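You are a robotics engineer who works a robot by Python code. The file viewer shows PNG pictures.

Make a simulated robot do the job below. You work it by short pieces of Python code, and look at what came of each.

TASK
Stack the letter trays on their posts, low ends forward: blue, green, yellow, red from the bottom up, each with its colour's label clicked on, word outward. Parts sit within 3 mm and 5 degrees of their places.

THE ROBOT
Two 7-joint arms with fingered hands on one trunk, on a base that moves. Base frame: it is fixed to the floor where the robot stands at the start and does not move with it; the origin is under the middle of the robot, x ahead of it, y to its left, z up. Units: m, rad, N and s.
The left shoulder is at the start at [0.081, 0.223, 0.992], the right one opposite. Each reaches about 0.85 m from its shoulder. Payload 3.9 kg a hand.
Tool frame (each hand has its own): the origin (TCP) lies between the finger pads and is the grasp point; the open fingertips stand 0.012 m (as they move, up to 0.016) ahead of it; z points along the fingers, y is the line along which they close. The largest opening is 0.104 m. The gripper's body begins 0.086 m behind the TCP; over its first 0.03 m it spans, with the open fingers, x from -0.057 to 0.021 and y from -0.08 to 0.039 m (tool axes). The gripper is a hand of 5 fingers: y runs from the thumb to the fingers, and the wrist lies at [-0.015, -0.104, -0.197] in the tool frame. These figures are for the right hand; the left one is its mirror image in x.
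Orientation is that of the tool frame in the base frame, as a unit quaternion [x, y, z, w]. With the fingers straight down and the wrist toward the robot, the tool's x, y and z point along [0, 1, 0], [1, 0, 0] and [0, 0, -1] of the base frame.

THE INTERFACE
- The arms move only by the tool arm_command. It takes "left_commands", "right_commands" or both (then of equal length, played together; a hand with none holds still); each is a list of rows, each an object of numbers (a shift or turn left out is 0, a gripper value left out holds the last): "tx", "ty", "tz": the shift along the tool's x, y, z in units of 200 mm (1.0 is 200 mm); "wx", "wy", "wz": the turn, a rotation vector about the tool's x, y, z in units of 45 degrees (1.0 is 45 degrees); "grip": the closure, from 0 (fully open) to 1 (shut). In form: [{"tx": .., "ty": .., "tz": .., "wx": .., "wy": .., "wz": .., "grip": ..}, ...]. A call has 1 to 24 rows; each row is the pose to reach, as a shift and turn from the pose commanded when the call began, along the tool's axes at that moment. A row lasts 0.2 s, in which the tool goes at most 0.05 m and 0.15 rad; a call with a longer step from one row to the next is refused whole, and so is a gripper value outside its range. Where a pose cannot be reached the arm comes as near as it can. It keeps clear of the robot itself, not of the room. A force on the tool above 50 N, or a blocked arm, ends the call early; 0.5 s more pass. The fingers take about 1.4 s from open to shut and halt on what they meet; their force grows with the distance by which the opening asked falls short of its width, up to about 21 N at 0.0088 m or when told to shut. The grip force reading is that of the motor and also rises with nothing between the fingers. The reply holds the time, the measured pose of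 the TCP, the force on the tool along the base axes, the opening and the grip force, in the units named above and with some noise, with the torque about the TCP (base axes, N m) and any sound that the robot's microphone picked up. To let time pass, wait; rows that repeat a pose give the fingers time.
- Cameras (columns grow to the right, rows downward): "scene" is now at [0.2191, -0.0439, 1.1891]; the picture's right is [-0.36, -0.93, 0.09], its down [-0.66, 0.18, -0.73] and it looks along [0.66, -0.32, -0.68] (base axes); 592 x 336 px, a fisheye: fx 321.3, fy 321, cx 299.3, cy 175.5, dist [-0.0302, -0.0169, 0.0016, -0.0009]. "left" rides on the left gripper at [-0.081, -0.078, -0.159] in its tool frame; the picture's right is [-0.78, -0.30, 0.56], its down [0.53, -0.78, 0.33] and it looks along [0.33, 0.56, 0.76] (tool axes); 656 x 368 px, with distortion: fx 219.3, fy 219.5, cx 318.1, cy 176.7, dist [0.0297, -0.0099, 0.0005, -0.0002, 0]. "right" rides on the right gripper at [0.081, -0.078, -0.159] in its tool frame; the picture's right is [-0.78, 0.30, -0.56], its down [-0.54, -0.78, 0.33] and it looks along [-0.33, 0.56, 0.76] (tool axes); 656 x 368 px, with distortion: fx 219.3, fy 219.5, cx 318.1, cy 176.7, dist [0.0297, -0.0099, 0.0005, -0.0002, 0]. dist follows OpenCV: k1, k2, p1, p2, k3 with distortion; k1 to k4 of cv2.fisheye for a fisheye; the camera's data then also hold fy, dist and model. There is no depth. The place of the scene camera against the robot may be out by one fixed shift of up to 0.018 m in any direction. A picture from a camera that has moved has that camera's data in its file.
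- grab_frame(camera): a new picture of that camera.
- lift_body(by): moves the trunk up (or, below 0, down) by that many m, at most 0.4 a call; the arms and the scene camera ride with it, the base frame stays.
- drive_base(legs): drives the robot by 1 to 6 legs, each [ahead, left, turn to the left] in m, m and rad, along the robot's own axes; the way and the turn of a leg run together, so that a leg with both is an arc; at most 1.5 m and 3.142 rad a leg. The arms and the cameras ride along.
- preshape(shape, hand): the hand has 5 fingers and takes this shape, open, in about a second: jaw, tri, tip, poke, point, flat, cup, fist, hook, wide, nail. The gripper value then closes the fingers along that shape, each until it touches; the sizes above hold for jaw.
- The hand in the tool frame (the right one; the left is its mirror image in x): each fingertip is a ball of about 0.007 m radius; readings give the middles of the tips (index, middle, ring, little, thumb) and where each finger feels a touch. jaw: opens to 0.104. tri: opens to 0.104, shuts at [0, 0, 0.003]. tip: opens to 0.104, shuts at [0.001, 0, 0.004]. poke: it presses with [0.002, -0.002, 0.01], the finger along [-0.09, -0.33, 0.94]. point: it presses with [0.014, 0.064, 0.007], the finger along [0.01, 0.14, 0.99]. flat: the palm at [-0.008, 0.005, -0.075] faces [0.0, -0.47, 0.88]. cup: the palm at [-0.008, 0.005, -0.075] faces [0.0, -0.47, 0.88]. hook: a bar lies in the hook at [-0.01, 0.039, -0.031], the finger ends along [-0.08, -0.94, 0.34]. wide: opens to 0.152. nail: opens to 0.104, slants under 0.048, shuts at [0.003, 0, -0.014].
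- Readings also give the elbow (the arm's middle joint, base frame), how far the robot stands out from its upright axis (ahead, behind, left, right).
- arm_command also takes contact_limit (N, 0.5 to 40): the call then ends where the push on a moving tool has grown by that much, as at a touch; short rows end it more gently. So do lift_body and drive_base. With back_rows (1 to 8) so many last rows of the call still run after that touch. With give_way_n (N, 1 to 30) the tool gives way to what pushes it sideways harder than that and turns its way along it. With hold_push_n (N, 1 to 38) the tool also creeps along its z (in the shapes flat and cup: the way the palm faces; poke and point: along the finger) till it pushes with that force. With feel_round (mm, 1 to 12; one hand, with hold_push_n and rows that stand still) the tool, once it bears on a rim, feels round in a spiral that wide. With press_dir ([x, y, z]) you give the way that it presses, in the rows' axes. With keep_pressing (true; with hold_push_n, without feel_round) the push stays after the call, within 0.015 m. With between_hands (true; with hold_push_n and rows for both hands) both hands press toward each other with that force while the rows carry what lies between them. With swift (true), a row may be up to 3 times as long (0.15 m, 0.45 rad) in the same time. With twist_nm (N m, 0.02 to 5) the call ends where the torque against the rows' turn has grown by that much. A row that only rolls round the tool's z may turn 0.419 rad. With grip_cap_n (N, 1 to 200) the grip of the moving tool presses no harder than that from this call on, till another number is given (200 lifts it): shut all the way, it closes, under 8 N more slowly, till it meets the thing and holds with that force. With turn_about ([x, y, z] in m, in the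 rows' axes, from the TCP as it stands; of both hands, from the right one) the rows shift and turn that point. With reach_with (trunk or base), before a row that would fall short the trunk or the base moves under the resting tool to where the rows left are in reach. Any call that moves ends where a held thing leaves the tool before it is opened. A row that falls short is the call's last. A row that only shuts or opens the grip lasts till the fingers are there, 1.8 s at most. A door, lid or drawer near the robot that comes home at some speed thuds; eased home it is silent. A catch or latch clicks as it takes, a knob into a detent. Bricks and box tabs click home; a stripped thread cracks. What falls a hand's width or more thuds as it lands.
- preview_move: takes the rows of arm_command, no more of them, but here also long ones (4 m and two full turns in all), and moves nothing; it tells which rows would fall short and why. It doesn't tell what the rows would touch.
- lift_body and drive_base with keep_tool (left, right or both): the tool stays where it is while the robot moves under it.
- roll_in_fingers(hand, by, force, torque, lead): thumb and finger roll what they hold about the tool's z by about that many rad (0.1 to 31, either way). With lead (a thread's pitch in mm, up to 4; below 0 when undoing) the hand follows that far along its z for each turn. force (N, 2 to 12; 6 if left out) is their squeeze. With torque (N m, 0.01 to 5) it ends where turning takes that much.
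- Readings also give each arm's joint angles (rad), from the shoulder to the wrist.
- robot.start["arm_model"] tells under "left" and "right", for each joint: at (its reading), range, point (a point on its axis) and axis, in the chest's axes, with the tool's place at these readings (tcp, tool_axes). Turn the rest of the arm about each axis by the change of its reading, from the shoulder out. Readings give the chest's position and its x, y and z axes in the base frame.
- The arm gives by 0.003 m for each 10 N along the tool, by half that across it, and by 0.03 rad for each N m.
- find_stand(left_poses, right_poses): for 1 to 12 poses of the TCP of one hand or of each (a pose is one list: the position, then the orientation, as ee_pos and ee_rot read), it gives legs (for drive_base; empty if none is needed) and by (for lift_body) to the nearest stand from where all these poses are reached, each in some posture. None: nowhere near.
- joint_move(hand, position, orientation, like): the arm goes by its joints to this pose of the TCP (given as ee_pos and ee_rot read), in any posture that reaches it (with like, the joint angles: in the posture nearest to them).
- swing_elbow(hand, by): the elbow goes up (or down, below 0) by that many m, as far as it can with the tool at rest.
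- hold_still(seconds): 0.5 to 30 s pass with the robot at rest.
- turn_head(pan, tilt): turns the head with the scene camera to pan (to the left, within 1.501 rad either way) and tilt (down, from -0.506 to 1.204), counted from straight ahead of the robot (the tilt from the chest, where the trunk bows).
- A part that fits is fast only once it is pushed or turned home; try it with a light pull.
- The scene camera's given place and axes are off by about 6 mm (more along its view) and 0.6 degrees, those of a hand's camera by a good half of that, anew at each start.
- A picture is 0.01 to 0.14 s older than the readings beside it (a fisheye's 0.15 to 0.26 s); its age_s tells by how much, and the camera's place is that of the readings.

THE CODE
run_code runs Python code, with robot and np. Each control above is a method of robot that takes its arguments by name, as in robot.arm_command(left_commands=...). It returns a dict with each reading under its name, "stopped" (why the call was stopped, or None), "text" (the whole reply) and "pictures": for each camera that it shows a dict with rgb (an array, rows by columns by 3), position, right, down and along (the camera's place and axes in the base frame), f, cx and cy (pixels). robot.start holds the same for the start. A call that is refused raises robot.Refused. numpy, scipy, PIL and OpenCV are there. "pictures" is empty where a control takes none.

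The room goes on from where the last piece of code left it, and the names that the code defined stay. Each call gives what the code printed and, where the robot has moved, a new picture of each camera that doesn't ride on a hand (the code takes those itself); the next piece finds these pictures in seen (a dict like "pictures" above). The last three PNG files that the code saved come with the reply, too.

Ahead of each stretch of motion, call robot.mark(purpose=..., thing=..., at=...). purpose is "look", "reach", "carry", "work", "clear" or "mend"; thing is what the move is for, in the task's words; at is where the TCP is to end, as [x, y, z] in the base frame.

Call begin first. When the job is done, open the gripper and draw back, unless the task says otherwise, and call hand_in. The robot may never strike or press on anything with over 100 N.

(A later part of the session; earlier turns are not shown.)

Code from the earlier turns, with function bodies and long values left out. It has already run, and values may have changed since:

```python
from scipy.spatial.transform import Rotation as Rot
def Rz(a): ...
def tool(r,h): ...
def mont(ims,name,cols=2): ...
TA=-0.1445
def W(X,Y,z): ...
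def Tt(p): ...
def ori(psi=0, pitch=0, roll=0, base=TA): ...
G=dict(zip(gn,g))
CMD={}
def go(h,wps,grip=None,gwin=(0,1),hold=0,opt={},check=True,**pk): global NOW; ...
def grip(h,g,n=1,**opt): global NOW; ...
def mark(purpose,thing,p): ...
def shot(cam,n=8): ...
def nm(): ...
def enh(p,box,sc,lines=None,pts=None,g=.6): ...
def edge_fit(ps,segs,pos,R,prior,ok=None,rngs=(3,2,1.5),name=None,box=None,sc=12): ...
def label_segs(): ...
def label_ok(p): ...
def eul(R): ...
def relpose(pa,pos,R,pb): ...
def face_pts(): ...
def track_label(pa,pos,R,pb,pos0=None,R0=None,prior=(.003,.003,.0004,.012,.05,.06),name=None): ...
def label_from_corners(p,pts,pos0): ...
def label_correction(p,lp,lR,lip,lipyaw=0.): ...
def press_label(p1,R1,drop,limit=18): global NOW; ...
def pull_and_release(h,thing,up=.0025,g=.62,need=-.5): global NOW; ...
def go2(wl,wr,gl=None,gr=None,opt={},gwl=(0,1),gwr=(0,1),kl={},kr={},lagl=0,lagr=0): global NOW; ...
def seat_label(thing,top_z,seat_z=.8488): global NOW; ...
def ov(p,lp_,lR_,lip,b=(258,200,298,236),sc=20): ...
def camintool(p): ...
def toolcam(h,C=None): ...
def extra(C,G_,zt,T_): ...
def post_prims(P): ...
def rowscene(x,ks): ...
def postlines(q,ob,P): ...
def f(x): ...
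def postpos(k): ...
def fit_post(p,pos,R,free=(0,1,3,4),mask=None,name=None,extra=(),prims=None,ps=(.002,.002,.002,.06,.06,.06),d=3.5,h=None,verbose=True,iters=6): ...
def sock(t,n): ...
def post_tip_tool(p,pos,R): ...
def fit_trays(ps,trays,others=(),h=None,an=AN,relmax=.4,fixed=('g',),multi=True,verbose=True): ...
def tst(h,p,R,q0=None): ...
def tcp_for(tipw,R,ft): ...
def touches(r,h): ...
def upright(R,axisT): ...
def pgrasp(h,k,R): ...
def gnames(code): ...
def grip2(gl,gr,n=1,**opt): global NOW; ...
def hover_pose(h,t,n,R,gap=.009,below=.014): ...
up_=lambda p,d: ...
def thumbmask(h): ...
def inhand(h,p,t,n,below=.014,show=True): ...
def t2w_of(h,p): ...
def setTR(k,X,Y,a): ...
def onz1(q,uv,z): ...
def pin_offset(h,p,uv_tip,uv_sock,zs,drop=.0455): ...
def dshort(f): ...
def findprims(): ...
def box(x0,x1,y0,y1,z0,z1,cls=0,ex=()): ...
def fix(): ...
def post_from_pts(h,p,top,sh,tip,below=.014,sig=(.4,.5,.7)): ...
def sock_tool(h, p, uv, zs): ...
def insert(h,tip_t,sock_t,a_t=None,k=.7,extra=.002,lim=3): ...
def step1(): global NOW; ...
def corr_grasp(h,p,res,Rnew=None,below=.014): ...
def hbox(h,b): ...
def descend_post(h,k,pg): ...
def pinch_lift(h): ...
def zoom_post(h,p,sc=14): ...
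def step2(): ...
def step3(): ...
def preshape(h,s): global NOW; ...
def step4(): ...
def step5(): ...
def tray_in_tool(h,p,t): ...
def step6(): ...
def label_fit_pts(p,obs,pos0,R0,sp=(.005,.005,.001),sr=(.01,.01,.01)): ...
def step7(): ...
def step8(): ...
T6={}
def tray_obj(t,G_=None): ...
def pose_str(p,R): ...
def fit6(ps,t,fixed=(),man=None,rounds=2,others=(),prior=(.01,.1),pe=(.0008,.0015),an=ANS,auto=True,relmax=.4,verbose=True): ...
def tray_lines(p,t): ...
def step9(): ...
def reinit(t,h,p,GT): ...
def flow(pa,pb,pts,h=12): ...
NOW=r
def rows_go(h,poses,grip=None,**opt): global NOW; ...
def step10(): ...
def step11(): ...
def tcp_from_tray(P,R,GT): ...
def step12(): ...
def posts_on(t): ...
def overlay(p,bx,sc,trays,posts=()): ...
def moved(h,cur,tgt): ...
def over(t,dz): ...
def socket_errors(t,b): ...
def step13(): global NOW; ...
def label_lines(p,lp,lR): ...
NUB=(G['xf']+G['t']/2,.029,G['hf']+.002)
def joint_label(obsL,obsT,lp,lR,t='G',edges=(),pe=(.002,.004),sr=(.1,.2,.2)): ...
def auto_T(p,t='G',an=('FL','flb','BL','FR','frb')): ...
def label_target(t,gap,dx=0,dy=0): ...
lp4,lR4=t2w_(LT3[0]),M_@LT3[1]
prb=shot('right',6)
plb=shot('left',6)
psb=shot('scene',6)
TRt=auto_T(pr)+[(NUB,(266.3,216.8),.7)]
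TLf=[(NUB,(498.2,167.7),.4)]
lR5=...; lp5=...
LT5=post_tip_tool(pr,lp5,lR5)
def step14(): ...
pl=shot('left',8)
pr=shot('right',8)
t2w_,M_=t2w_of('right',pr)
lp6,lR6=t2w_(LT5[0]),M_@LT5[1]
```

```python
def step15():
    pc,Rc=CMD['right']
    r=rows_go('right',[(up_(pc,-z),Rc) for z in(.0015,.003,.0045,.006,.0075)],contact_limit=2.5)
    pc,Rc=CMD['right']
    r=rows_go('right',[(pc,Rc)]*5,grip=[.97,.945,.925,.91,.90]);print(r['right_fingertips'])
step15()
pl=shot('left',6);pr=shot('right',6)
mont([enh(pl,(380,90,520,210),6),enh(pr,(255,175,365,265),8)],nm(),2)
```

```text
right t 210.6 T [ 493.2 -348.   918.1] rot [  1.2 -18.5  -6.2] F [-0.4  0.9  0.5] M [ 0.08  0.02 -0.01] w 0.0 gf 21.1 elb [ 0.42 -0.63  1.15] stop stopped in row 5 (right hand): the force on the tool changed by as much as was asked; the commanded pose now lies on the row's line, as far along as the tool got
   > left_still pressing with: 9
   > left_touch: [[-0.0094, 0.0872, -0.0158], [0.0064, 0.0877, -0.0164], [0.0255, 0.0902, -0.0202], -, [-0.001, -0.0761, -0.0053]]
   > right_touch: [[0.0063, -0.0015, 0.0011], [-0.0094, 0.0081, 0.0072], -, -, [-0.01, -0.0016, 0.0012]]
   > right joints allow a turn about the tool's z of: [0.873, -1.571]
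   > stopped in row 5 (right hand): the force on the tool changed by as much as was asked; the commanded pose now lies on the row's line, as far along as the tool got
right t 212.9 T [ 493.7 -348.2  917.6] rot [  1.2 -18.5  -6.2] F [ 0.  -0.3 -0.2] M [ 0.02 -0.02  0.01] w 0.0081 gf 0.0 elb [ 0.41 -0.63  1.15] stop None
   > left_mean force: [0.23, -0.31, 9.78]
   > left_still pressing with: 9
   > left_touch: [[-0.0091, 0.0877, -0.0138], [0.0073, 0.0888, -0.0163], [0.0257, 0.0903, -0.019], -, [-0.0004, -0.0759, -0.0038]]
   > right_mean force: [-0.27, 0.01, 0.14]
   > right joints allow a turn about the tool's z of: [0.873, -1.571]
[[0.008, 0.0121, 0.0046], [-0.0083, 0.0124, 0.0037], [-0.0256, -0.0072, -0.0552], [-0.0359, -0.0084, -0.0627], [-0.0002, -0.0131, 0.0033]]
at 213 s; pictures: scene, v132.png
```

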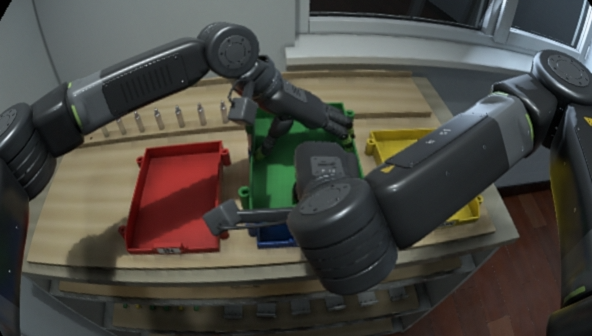

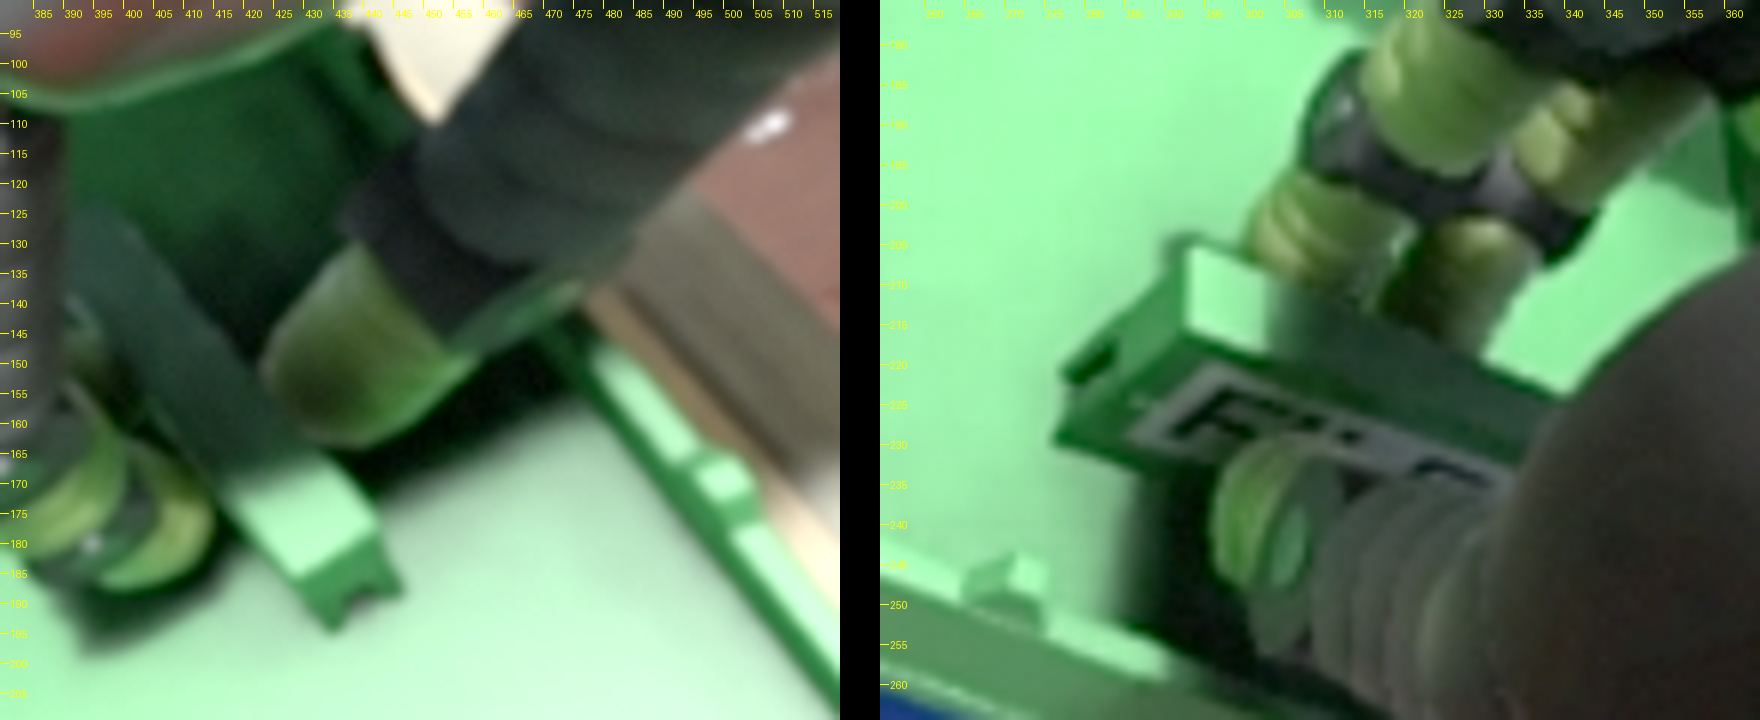

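```python
NUB=(G['xf']+G['t']/2,.0295,G['hf']+.002)
TRt=auto_T(pr)+[(NUB,(273,246),.7)];print(TRt)
TLf=[(NUB,(500.2,169.5),.4)]
lp7,lR7=joint_label([(pl,dict(bl=(429.3,186),fl=(442.3,177),blb=(435,195.3),flb=(446.7,188)),[('fl','fr',(408,138.5))]),(pr,dict(bl=(292.5,204.7),fl=(293,215.3),blb=(276.7,220.5),flb=(276,230)),[('bl','br',(335,222.3))])],[TLf,TRt],W(.495,-.35,.9214),Rz(TA-.05),sr=(.01,.01,.3))
LT7=post_tip_tool(pr,lp7,lR7);print(LT7[0]*1000)
mont([enh(pl,(380,110,480,210),6,lines=label_lines(pl,lp7,lR7)),enh(pr,(255,185,365,260),8,lines=label_lines(pr,lp7,lR7))],nm(),2)
```

```text
[('flb', array([180.8656, 234.0244]), 0.4), ('BL', array([266.343 ,  73.1763]), 0.4), ('frb', array([376.0613, 303.6393]), 0.4), ((np.float64(-0.1163957915091938), 0.0295, 0.0179), (273, 246), 0.7)]
pos [ 495.8 -356.5  918.5] rpy [ 0.31 -0.31  6.06] sd [0.4 0.3 0.6] [0.4 0.4 0.4] res [-1.7  1.3  0.8  1.8  0.1  1.5  1.8  1.3  0.5 -1.  -3.9 -1.5 -1.  -0.7 -0.9  0.3 -1.7  2.3  2.2  0.6  0.9  1.7  0.6  1.3  1.  -1.5 -2.6 -2.3 -0.9  0.4 -2.
 -3.2  1.5  5.   1.3  2.   0.1  1.8 -2.4 -1.1 -0.  -1.3 -0.6  0.6 -0.5  0.5]
mouth ends - lip (tray axes) [array([ 31.4,  23.7, -15.6]), array([ 37.1, -26. , -15.9])] [array([-2.9, -2.1, -1.5, -3.8,  1. , -6.9]), array([ 2.7,  3.9,  0.3,  7.2, -9.4, -4.3])]
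[-4.7618  4.1015 -0.3426]
at 213 s; pictures: v133.png
```

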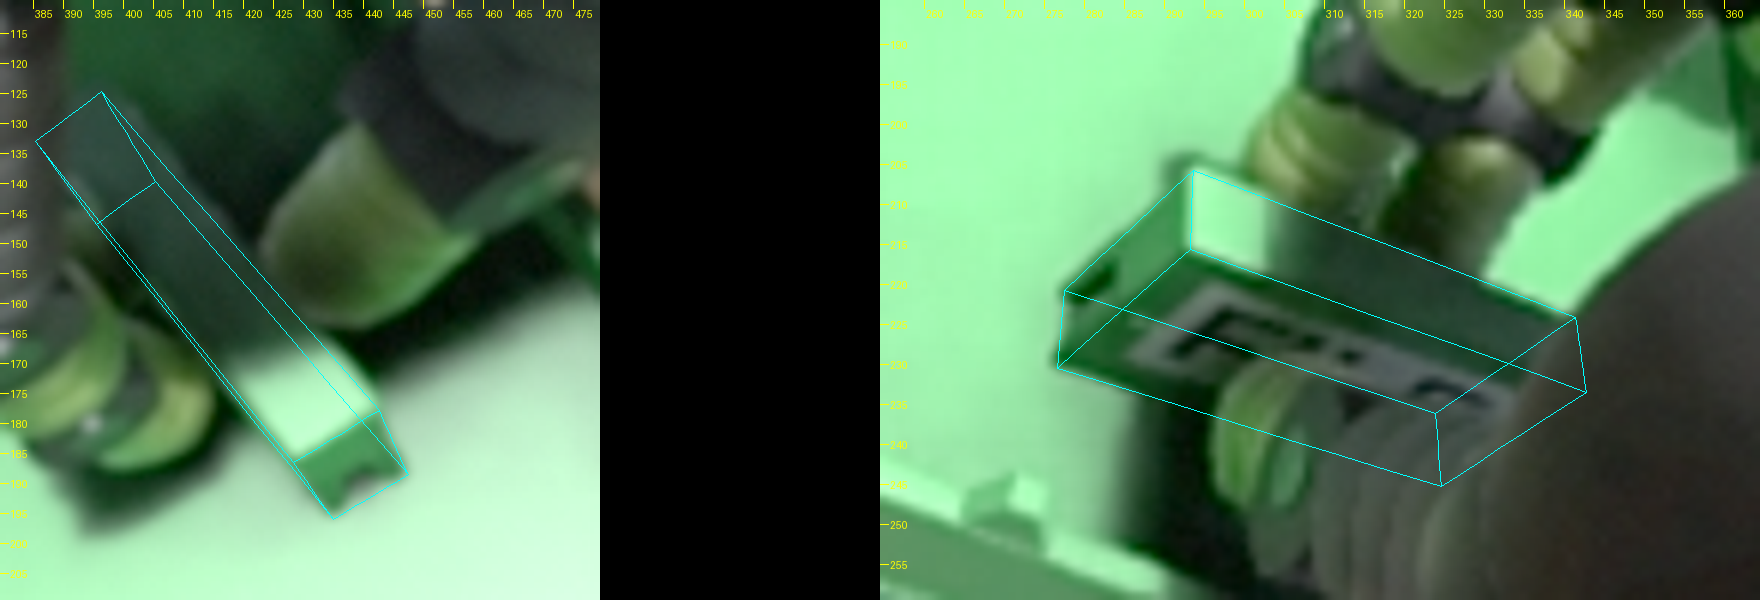

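```python
ps=shot('scene',6)
for p_ in(pl,pr,ps): p_.pop('e',None)
overlay(pl,(440,130,620,360),5,['G']).save(nm())
overlay(pr,(130,40,400,330),4,['G','b6']).save(nm())
print(Tt(tool(NOW,'left')[0])*1000)
```

```text
[ 583.4248 -348.9247  903.8   ]
at 213 s; pictures: v134.png, v135.png
```

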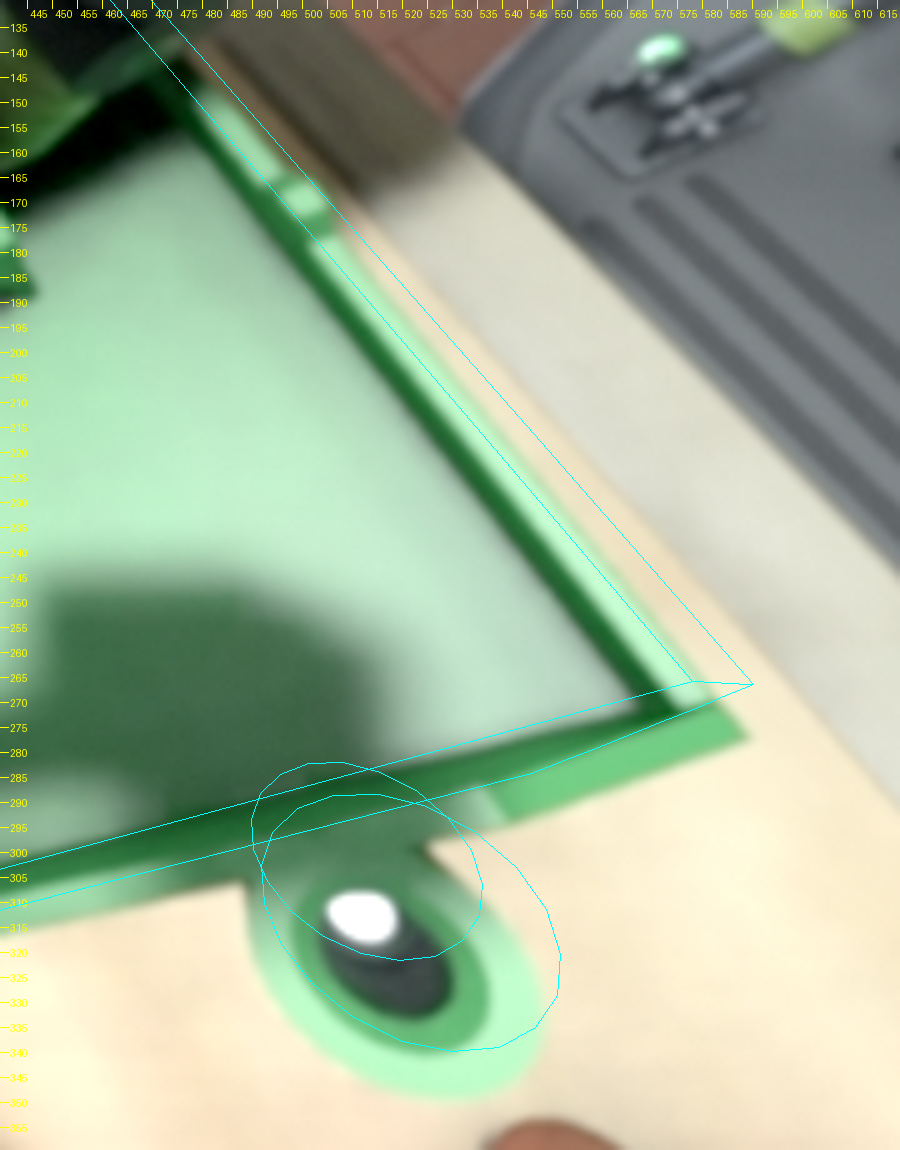

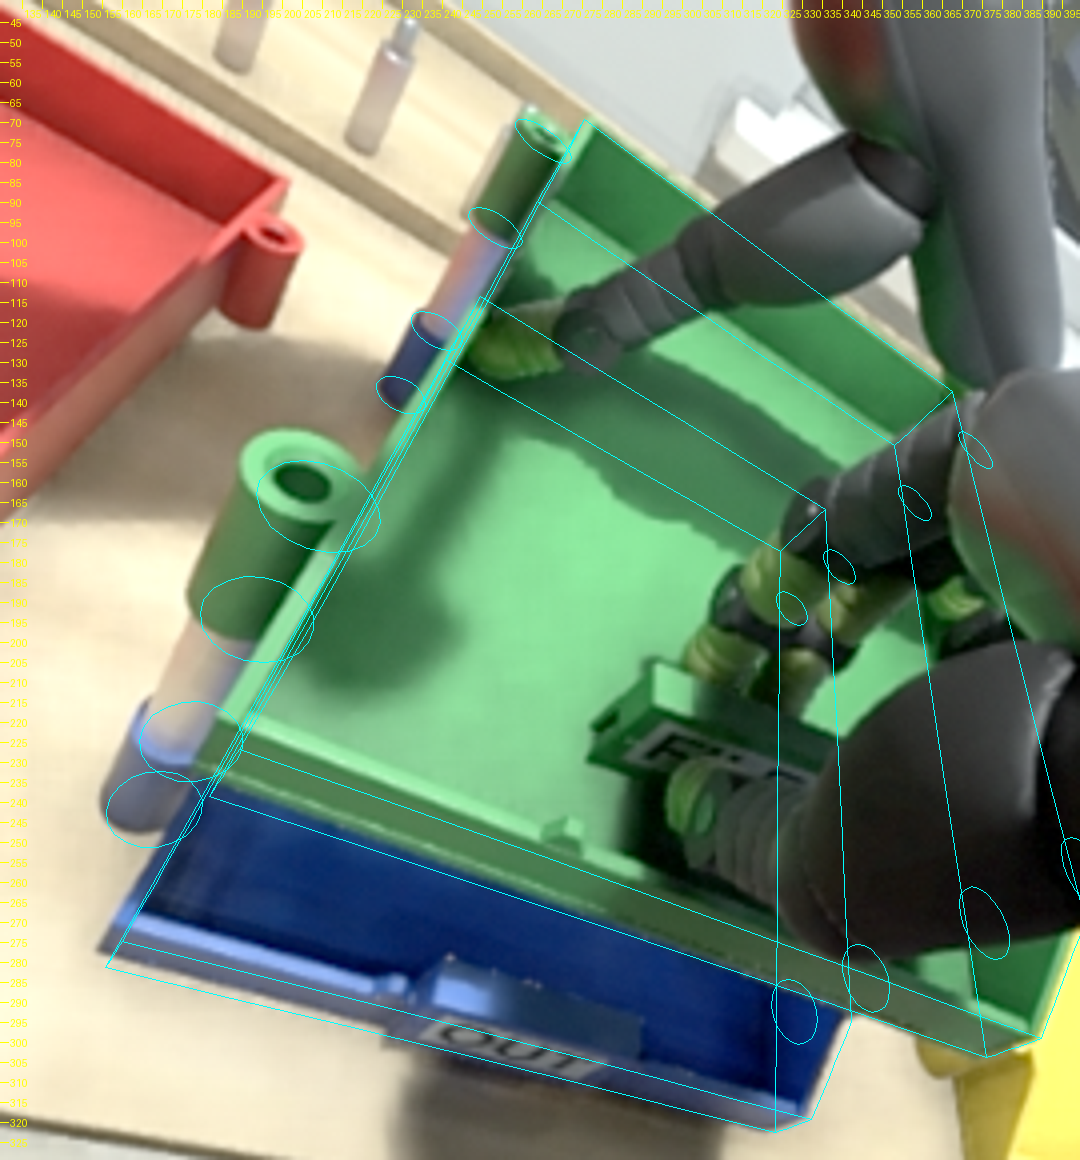

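```python
FLC=(G['xf'],G['wy'],G['hf'])
fit6([pl,pr,ps],'G',fixed=('r2','y2'),others=posts_on('b6')+[tray_obj('b6')],man=[{'FL':(518.7,324),FLC:(589.7,277.3),NUB:(500.2,169.5)},{'FL':(205.5,159),FLC:(184.5,218.7),'BL':(264.8,73)},{}])
T6['B']=(T6['G'][0]-np.array([0,0,.0789]),Rz(np.arctan2(T6['G'][1][1,0],T6['G'][1][0,0])))
fit6([pr,ps],'B',fixed=('r2','y2'),others=posts_on('B')+[tray_obj('G')])
socket_errors('G','B')
```

```text
G pos [ 578.  -354.8  894.8] rpy [-0.57  0.13 -2.03] sd [0.3 0.3 0.4] [0.18 0.15 0.1 ] rms 1.68
  left ['G:FR', 'G:flb', 'y2:BR', 'y2:brt', 'G:FL', 'G:(np.float64(-0.11784579150919379), np.float64(0.08481376710874844), 0.0159)', 'G:(np.float64(-0.1163957915091938), 0.0295, 0.0179)'] [-0.2  0.2 -1.5  0.5 -0.   0.8]
  right ['G:BL', 'G:FL', 'G:blt', 'G:flb', 'G:frb', 'r2:BR', 'r2:FR', 'r2:frb', 'y2:flb', 'G:(np.float64(-0.11784579150919379), np.float64(0.08481376710874844), 0.0159)'] [ 0.1  0.1 -0.  -2.3  0.3  0.8]
  scene ['G:BR', 'G:FL', 'G:FR', 'G:brt', 'G:frb', 'r2:BL', 'r2:BR', 'r2:FL', 'r2:blt', 'r2:brt', 'r2:frb', 'y2:BL', 'y2:FL', 'y2:FR', 'y2:blt', 'y2:frb'] [-0.1 -0.1  0.  -0.1 -0.  -0.2]
B pos [ 577.7 -354.5  814.4] rpy [ 0.43  0.58 -1.24] sd [0.4 0.3 0.8] [0.37 0.32 0.14] rms 0.69
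  right ['B:BL', 'B:FL', 'B:flb', 'B:frb', 'r2:BR', 'r2:FR', 'r2:frb', 'y2:flb'] [ 0.1  0.  -0.1 -2.1  0.4  0.7]
  scene ['B:flb', 'r2:BL', 'r2:BR', 'r2:FL', 'r2:blt', 'r2:brt', 'r2:frb', 'y2:BL', 'y2:FL', 'y2:FR', 'y2:blt', 'y2:frb'] [-0.1 -0.   0.2 -0.2 -0.1  0.1]
BL [ 1.3 -1.2  0.9] BR [-1.3 -1.2  4.1] FL [ 1.3  1.1 -0.5] FR [-1.2  1.2  2.8]
at 213 s; pictures: none, as the robot has not moved
```

```python
print(NOW['left_wrist_torque'],NOW['left_wrist_force'])
T6['G']=(W(.578,-.3548,.8938),Rz(TA+np.radians(-2.0)))
TRt=auto_T(pr,an=('FL','flb','BL','blt'))+[(NUB,(273,246),.7),(FLC,(184.5,218.7),.6)]
TLf=[(NUB,(500.2,169.5),.4),('FL',(518.7,324),.6),(FLC,(589.7,277.3),.7)]
lp7,lR7=joint_label([(pl,dict(bl=(429.3,186),fl=(442.3,177),blb=(435,195.3),flb=(446.7,188)),[('fl','fr',(408,138.5))]),(pr,dict(bl=(292.5,204.7),fl=(293,215.3),blb=(276.7,220.5),flb=(276,230)),[('bl','br',(335,222.3))])],[TLf,TRt],W(.495,-.35,.9214),Rz(TA-.05),sr=(.01,.01,.3))
LT7=post_tip_tool(pr,lp7,lR7);print(LT7[0]*1000)
```

```text
[-0.2, 0.01, 0.38] [0.7, -0.3, 10.2]
pos [ 495.1 -353.4  920.4] rpy [ 0.33 -0.38  5.82] sd [0.2 0.3 0.5] [0.4 0.4 0.4] res [-2.9  0.3  0.5  0.1 -0.7  1.   1.7  0.2  1.2 -0.8  0.7 -0.3 -1.6  2.   0.4 -0.2 -0.2 -0.1 -0.8  0.9  0.1  0.9  1.5 -0.7  0.5 -0.3  0.3 -0.5  1.1 -2.4  1.6
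 -1.8 -0.2 -0.1 -0.2 -0.3 -1.8  3.5 -1.  -0.5 -0.2  0.7 -0.   0.1  0.5  0.7 -0.1 -0.7 -0.2  0.6 -0.6  0.5]
mouth ends - lip (tray axes) [array([ 30.2,  23.5, -14.4]), array([ 37. , -26.1, -14.7])] [array([-0.3, -0.3, -0.3, -3.1,  3.5,  0.5]), array([-0.3,  1.4, -0.1,  0.2,  2.2,  2.7])]
[-3.3976  3.3149 -2.135 ]
at 213 s; pictures: none, as the robot has not moved
```

```python
def step16():
    pc,Rc=CMD['right'];pm,Rm=tool(NOW,'right')
    top=pc+Rm@np.array([-.003,.0025,-.0032]);Rn=ori(5.8+np.degrees(0))
    D=Rn@Rm.T;Rn_c=D@Rc
    pg=top-Rn@np.array([0,-.0004,-.0038]);print(Tt(pg)*1000)
    mark('mend','green label: grip afresh',pg)
    from scipy.spatial.transform import Slerp
    sl=Slerp([0,1],Rot.from_matrix([Rc,Rn_c]))
    poses=[(pc,Rc)]+[(pc+(pg-pc)*s+np.array([0,0,.002*np.sin(np.pi*s)]),sl(s).as_matrix()) for s in(.25,.55,.82,1)]
    r=rows_go('right',poses,grip=[.84,.81,.8,.8,.8]);print(r['right_fingertips'])
step16()
pl=shot('left',6);pr=shot('right',8)
mont([enh(pl,(380,90,520,210),6),enh(pr,(255,175,365,265),9)],nm(),2)
```

```text
[ 494.5818 -351.2372  918.0117]
right t 214.7 T [ 496.2 -354.2  917.8] rot [ 0.  -0.3  6. ] F [-0.2  0.1 -0.6] M [0.01 0.01 0.04] w 0.0191 gf 0.0 elb [ 0.39 -0.68  1.16] stop None
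   > left_still pressing with: 9
   > left_touch: [[-0.0088, 0.0875, -0.0128], [0.0068, 0.0886, -0.0149], [0.025, 0.0901, -0.0196], -, [-0.0017, -0.076, -0.0029]]
   > right joints allow a turn about the tool's z of: [1.571, -2.793]
[[0.0086, 0.0172, 0.0036], [-0.0082, 0.0166, 0.0042], [-0.0256, -0.0072, -0.0552], [-0.0359, -0.0084, -0.0627], [0.0, -0.0177, 0.0034]]
at 215 s; pictures: scene, v136.png
```

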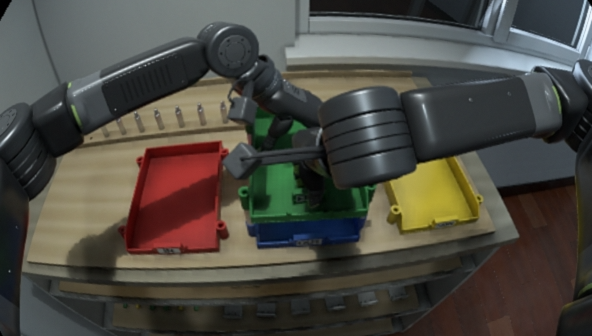

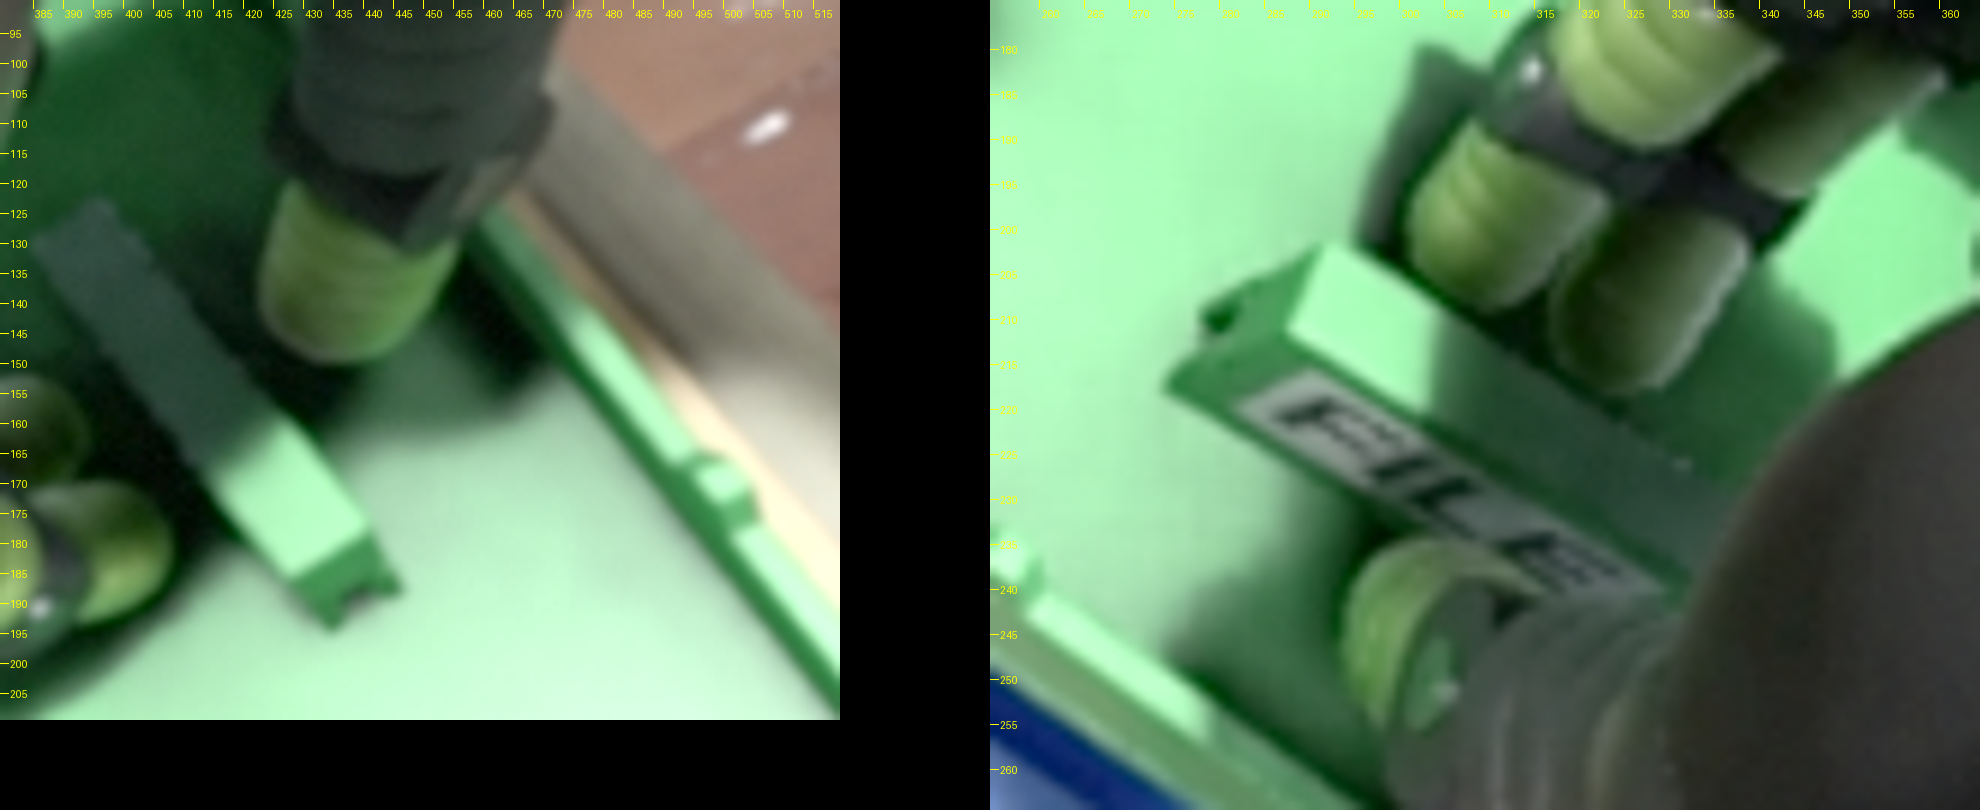

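```python
def step17():
    global LT8
    lp,lR=label_fit_pts(pr,dict(bl=(292.3,201),fl=(287.3,211),flb=(273.5,217.3)),lp7+np.array([0,0,.001]),Rz(TA+np.radians(5.8)),sp=(.005,.005,.0008))
    LT8=post_tip_tool(pr,lp,lR);print(LT8[0]*1000)
    r=grip('right',1.,1)
    t=r['right_touch'];yc=.5*(.5*(t[0][1]+t[1][1])+t[4][1]);lt=LT8[0].copy();lt[1]=yc-.0003
    pm,Rm=tool(NOW,'right');pc,Rc=CMD['right'];cur=(.5*(pm+pc)+Rm@lt,Rm@LT8[1]);LT8=(lt,LT8[1])
    tg=moved('right',cur,label_target('G',.004))
    mark('carry','green label to the lip',tg[0])
    r=go('right',[(np.r_[pc[:2],tg[0][2]+.002],Rc),tg],step=.012,blend=.004);print(r['right_fingertips'])
step17()
pl=shot('left',8);pr=shot('right',8)
enh(pl,(440,95,520,190),12).save(nm());enh(pr,(250,185,325,250),15).save(nm())
```

```text
res [-0.8 -0.6  0.5  0.   0.3  0.6  0.  -0.1 -0.   0.4 -0.4 -0.3]
[-0.5426  0.4804 -2.1654]
right t 216.2 T [ 494.2 -351.9  919.4] rot [ 0.  -0.3  5.8] F [0.1 0.1 0.3] M [ 0.01 -0.01 -0.01] w 0.0027 gf 21.3 elb [ 0.39 -0.68  1.16] stop None
   > left_mean force: [0.66, 0.39, 8.66]
   > left_still pressing with: 9
   > left_touch: [[-0.0109, 0.0868, -0.0172], [0.0067, 0.0892, -0.0147], [0.0244, 0.0902, -0.0199], -, [-0.001, -0.0757, -0.004]]
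   > right_mean force: [0.08, 0.01, 0.16]
   > right_touch: [[0.01, 0.0037, 0.0032], [-0.0082, 0.0047, 0.0033], -, -, [-0.0004, -0.005, 0.0022]]
   > right joints allow a turn about the tool's z of: [1.571, -2.793]
   tips [[0.0103, 0.0089, 0.0042], [-0.0072, 0.0096, 0.004], [-0.025, -0.0072, -0.0622], [-0.0364, -0.0073, -0.0678], [0.0003, -0.008, 0.0021]]
right t 217.9 T [ 462.7 -352.4  937.1] rot [-0.2 -0.  -1.4] F [-0.1  1.3 -0.1] M [-0.01 -0.01 -0.02] w 0.0034 gf 20.9 elb [ 0.4  -0.66  1.18] stop None
   > left_still pressing with: 9
   > left_touch: [[-0.0087, 0.0877, -0.0132], [0.0071, 0.0888, -0.0144], -, -, [-0.0006, -0.0764, -0.0043]]
   > right_touch: [[0.0097, 0.0041, 0.0037], [-0.0083, 0.0048, 0.0029], -, -, [0.0002, -0.0045, 0.002]]
   > right joints allow a turn about the tool's z of: [2.094, -3.142]
[[0.0092, 0.0078, 0.0041], [-0.0084, 0.0081, 0.0035], [-0.0247, -0.0056, -0.0649], [-0.0354, -0.0058, -0.0697], [0.0003, -0.008, 0.0021]]
at 218 s; pictures: scene, v137.png, v138.png
```

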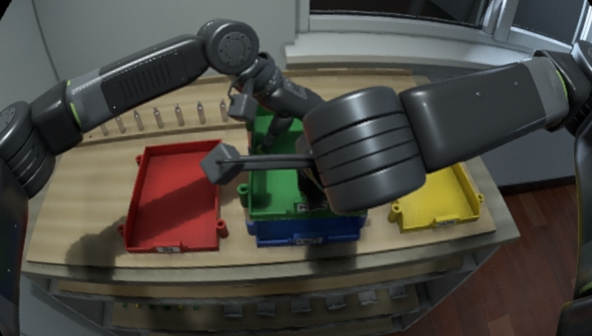

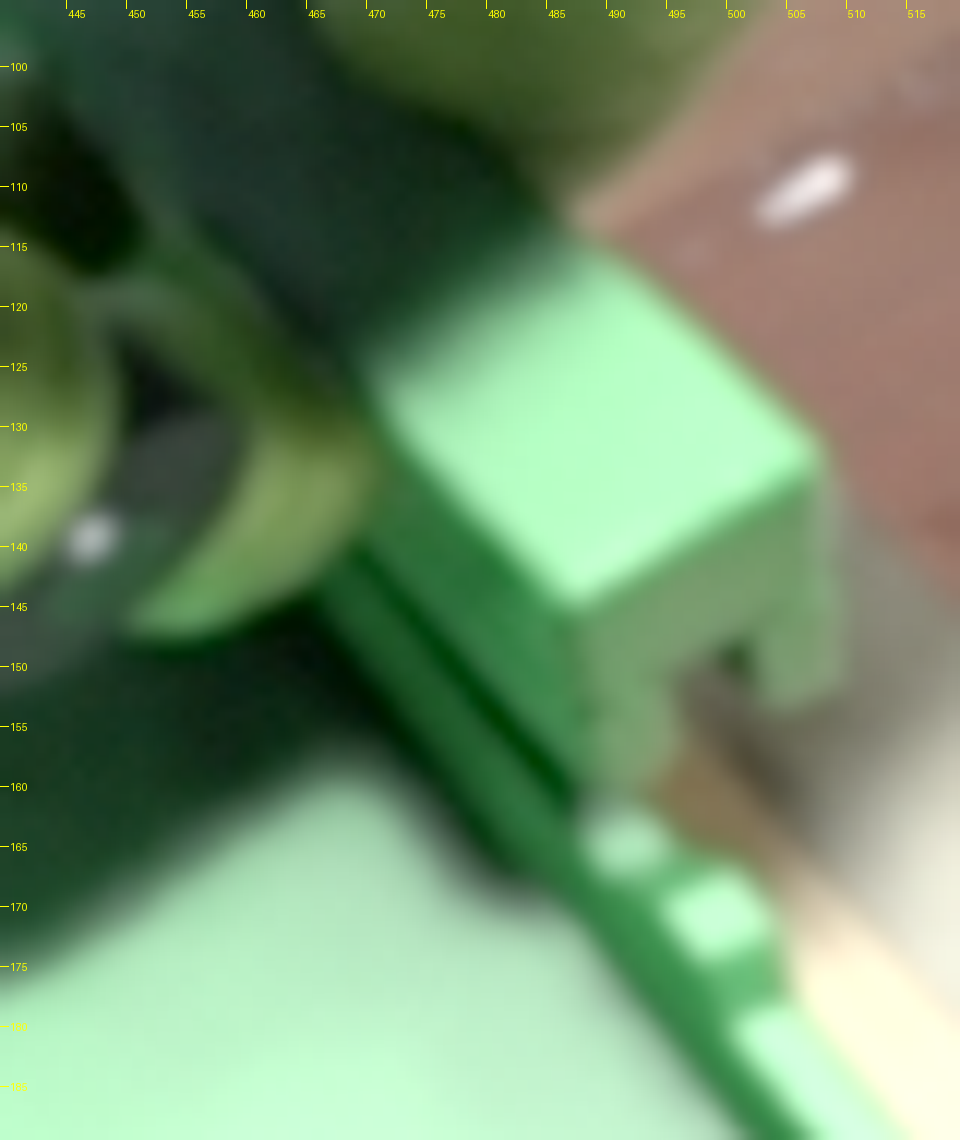

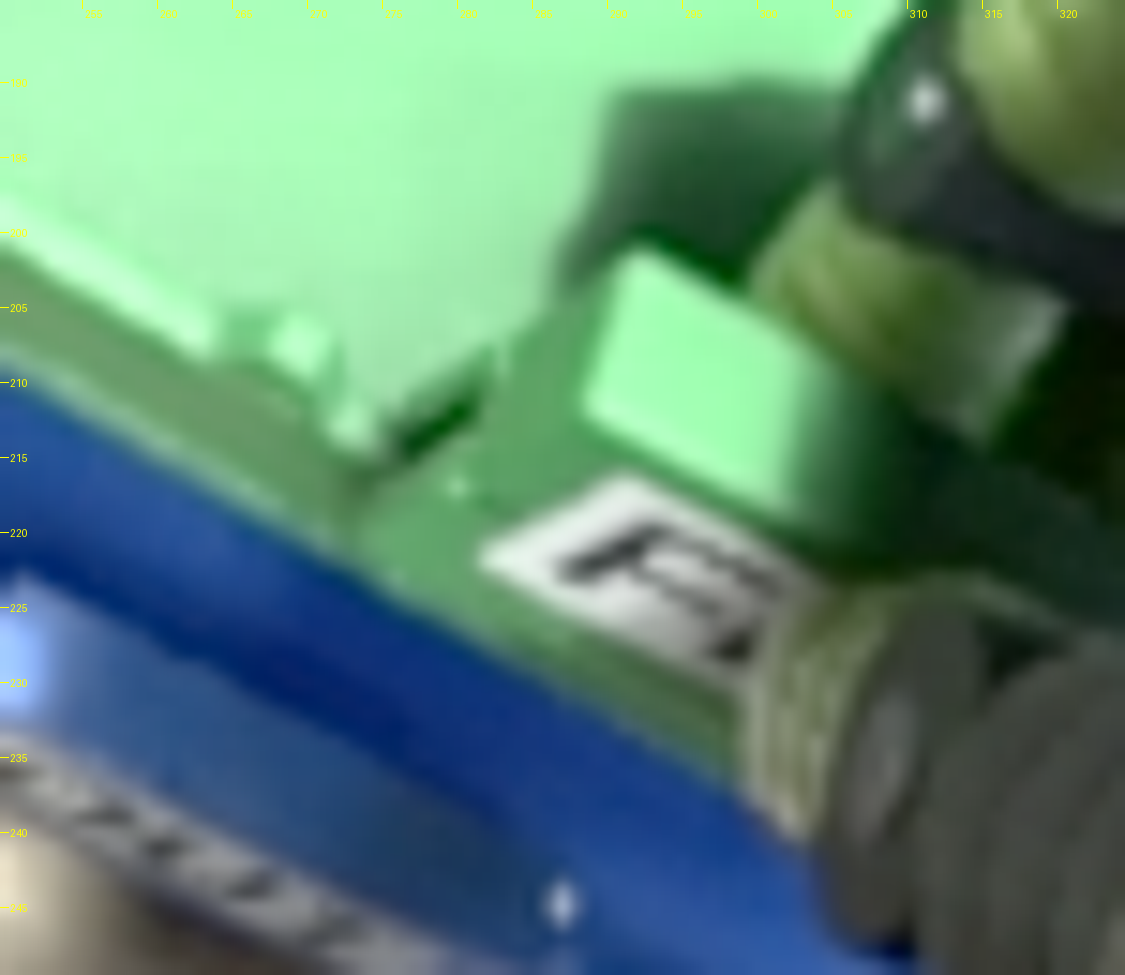

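```python
mont([enh(pl,(480,255,600,360),7),enh(pr,(190,105,250,195),8)],nm(),2)
print(auto_T(pr,an=('FL','flb','BL','blt')))
```

```text
[('FL', array([225.8995, 129.7811]), 0.4), ('flb', array([200.6613, 180.2728]), 0.4), ('BL', array([302.4963,  37.7933]), 0.4), ('blt', array([315.865 ,  31.0764]), 0.4)]
at 218 s; pictures: v139.png
```

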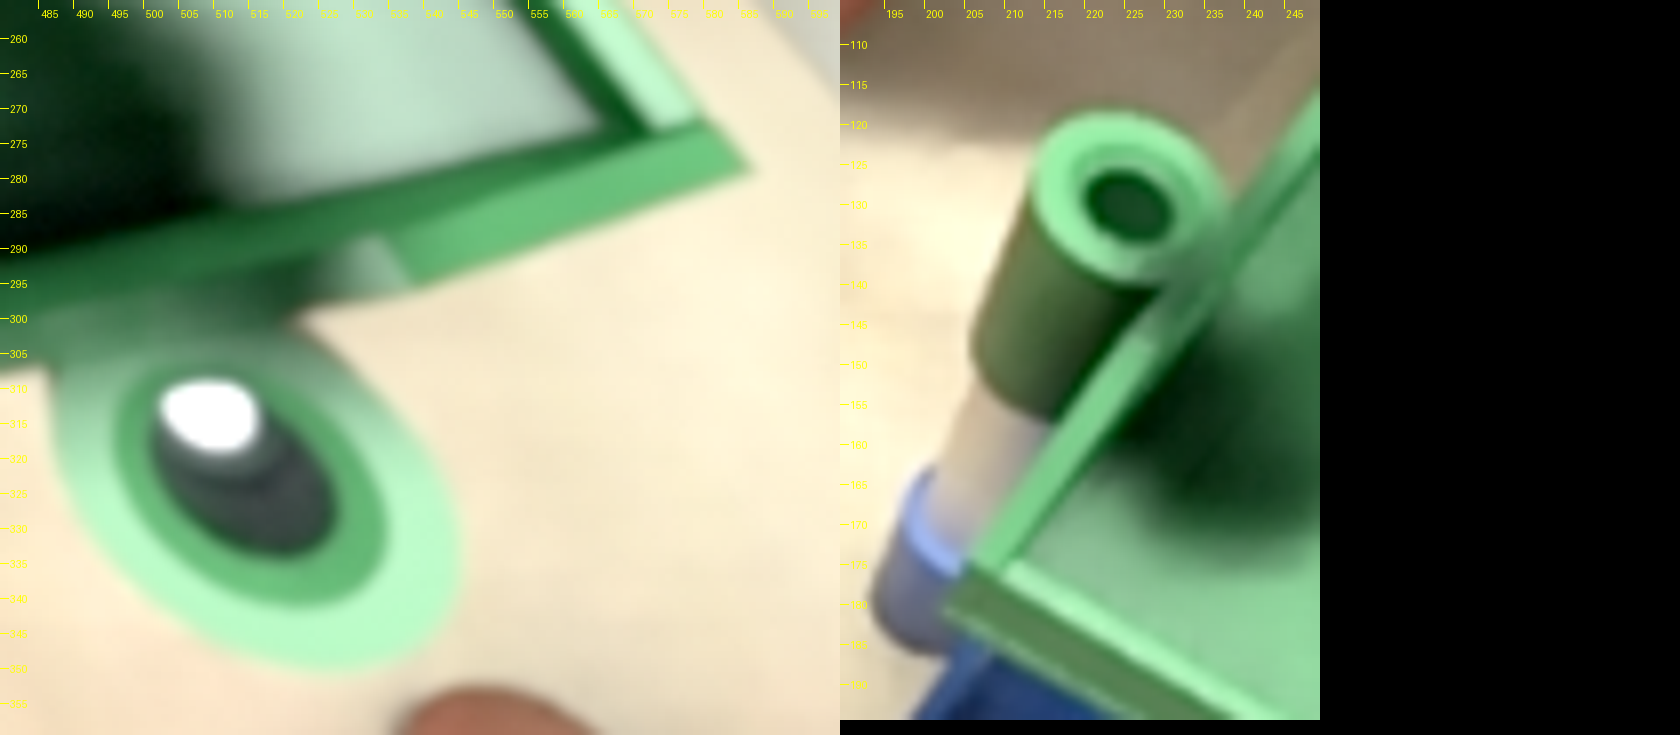

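```python
TRt=auto_T(pr,an=('FL','flb','BL','blt'))+[(NUB,(269.5,207.7),.4),(FLC,(205.7,174.3),.6)]
TLf=[(NUB,(499,170.7),.3),('FL',(515,323.5),.6),(FLC,(587.3,279),.7)]
t2w_,M_=t2w_of('right',pr)
lp9,lR9=joint_label([(pl,dict(bl=(487,145.3),fl=(508,132.5),blb=(489,162),flb=(509.7,150.7)),[('fl','fr',(490,115.3)),('bl','br',(473,131.5)),('bl','br',(453,110))]),(pr,dict(bl=(291.5,200.3),fl=(288.2,211.8),flb=(273,220)),[('bl','br',(302,206)),('fl','fr',(301,219.5))])],[TLf,TRt],t2w_(LT8[0]),M_@LT8[1],sr=(.05,.1,.1))
mont([enh(pl,(440,95,520,190),9,lines=label_lines(pl,lp9,lR9)+tray_lines(pl,'G')),enh(pr,(250,185,325,250),12,lines=label_lines(pr,lp9,lR9)+tray_lines(pr,'G'))],nm(),2)
```

```text
pos [ 461.6 -352.5  939.7] rpy [0.64 4.65 1.6 ] sd [0.2 0.2 0.5] [0.5 0.4 0.5] res [-1.2 -0.2  1.   0.2  1.9 -1.2 -2.   1.4  0.   0.7 -0.2 -1.1  0.7  0.5 -0.4  1.3 -0.4  0.5 -0.5  0.2 -1.3 -0.6 -1.1  0.2  1.2 -0.3 -0.8 -0.6  0.   1.7 -2.5
  0.3 -1.7  2.7  1.3 -0.6 -0.2 -0.4 -0.6 -1.8  1.8 -0.7 -0.3  0.2  1.   0.2  0.7 -0.1 -1.4  0.1 -0.2  0.2  0.2  0.8  0.6]
mouth ends - lip (tray axes) [array([-3.7, 23.3,  5.1]), array([ -0.6, -26.6,   4.5])] [array([ 1. , -0.9,  0.5, -5.4, -2.4, -4.4]), array([ 0.4,  1.9,  0.5,  2.9, -0.2, -5.7])]
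at 218 s; pictures: v140.png
```

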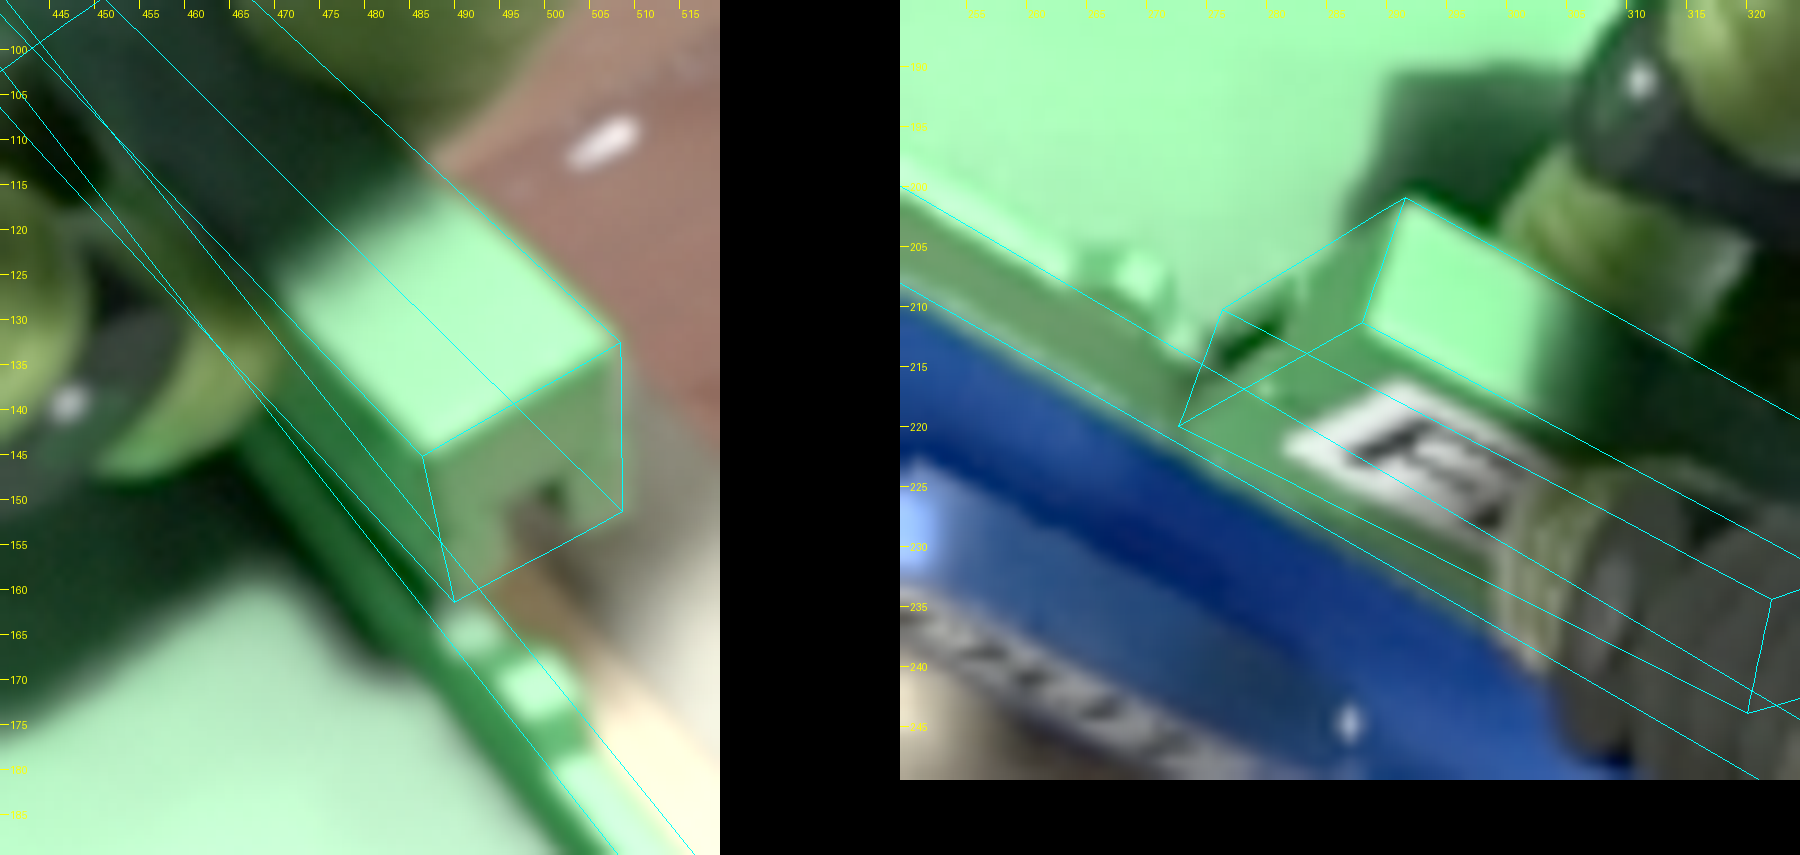

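```python
LT9=post_tip_tool(pr,lp9,lR9)
tg_=moved('right',(lp9,lR9),label_target('G',.002,0,0))
r=go('right',[tg_],rstep=.06);print(r['right_fingertips'])
pl=shot('left',8);pr=shot('right',8)
enh(pl,(440,95,520,190),12).save(nm());enh(pr,(250,185,325,250),15).save(nm())
```

```text
right t 219.2 T [ 462.9 -350.   933.4] rot [-1.  -4.8 -5.1] F [ 0.5  0.4 -0.6] M [-0.01 -0.01 -0.05] w 0.0034 gf 20.9 elb [ 0.41 -0.64  1.18] stop None
   > left_still pressing with: 9
   > left_touch: [[-0.0091, 0.0879, -0.0125], [0.007, 0.0894, -0.0139], -, -, [-0.0004, -0.0765, -0.0036]]
   > right_touch: [[0.0086, 0.0036, 0.0028], [-0.0082, 0.0049, 0.0018], -, -, [-0.0007, -0.0051, 0.0019]]
   > right joints allow a turn about the tool's z of: [1.047, -3.316]
[[0.0092, 0.0078, 0.0041], [-0.0071, 0.0092, 0.0036], [-0.0247, -0.0056, -0.0649], [-0.0354, -0.0058, -0.0697], [0.0003, -0.008, 0.0021]]
at 219 s; pictures: scene, v141.png, v142.png
```

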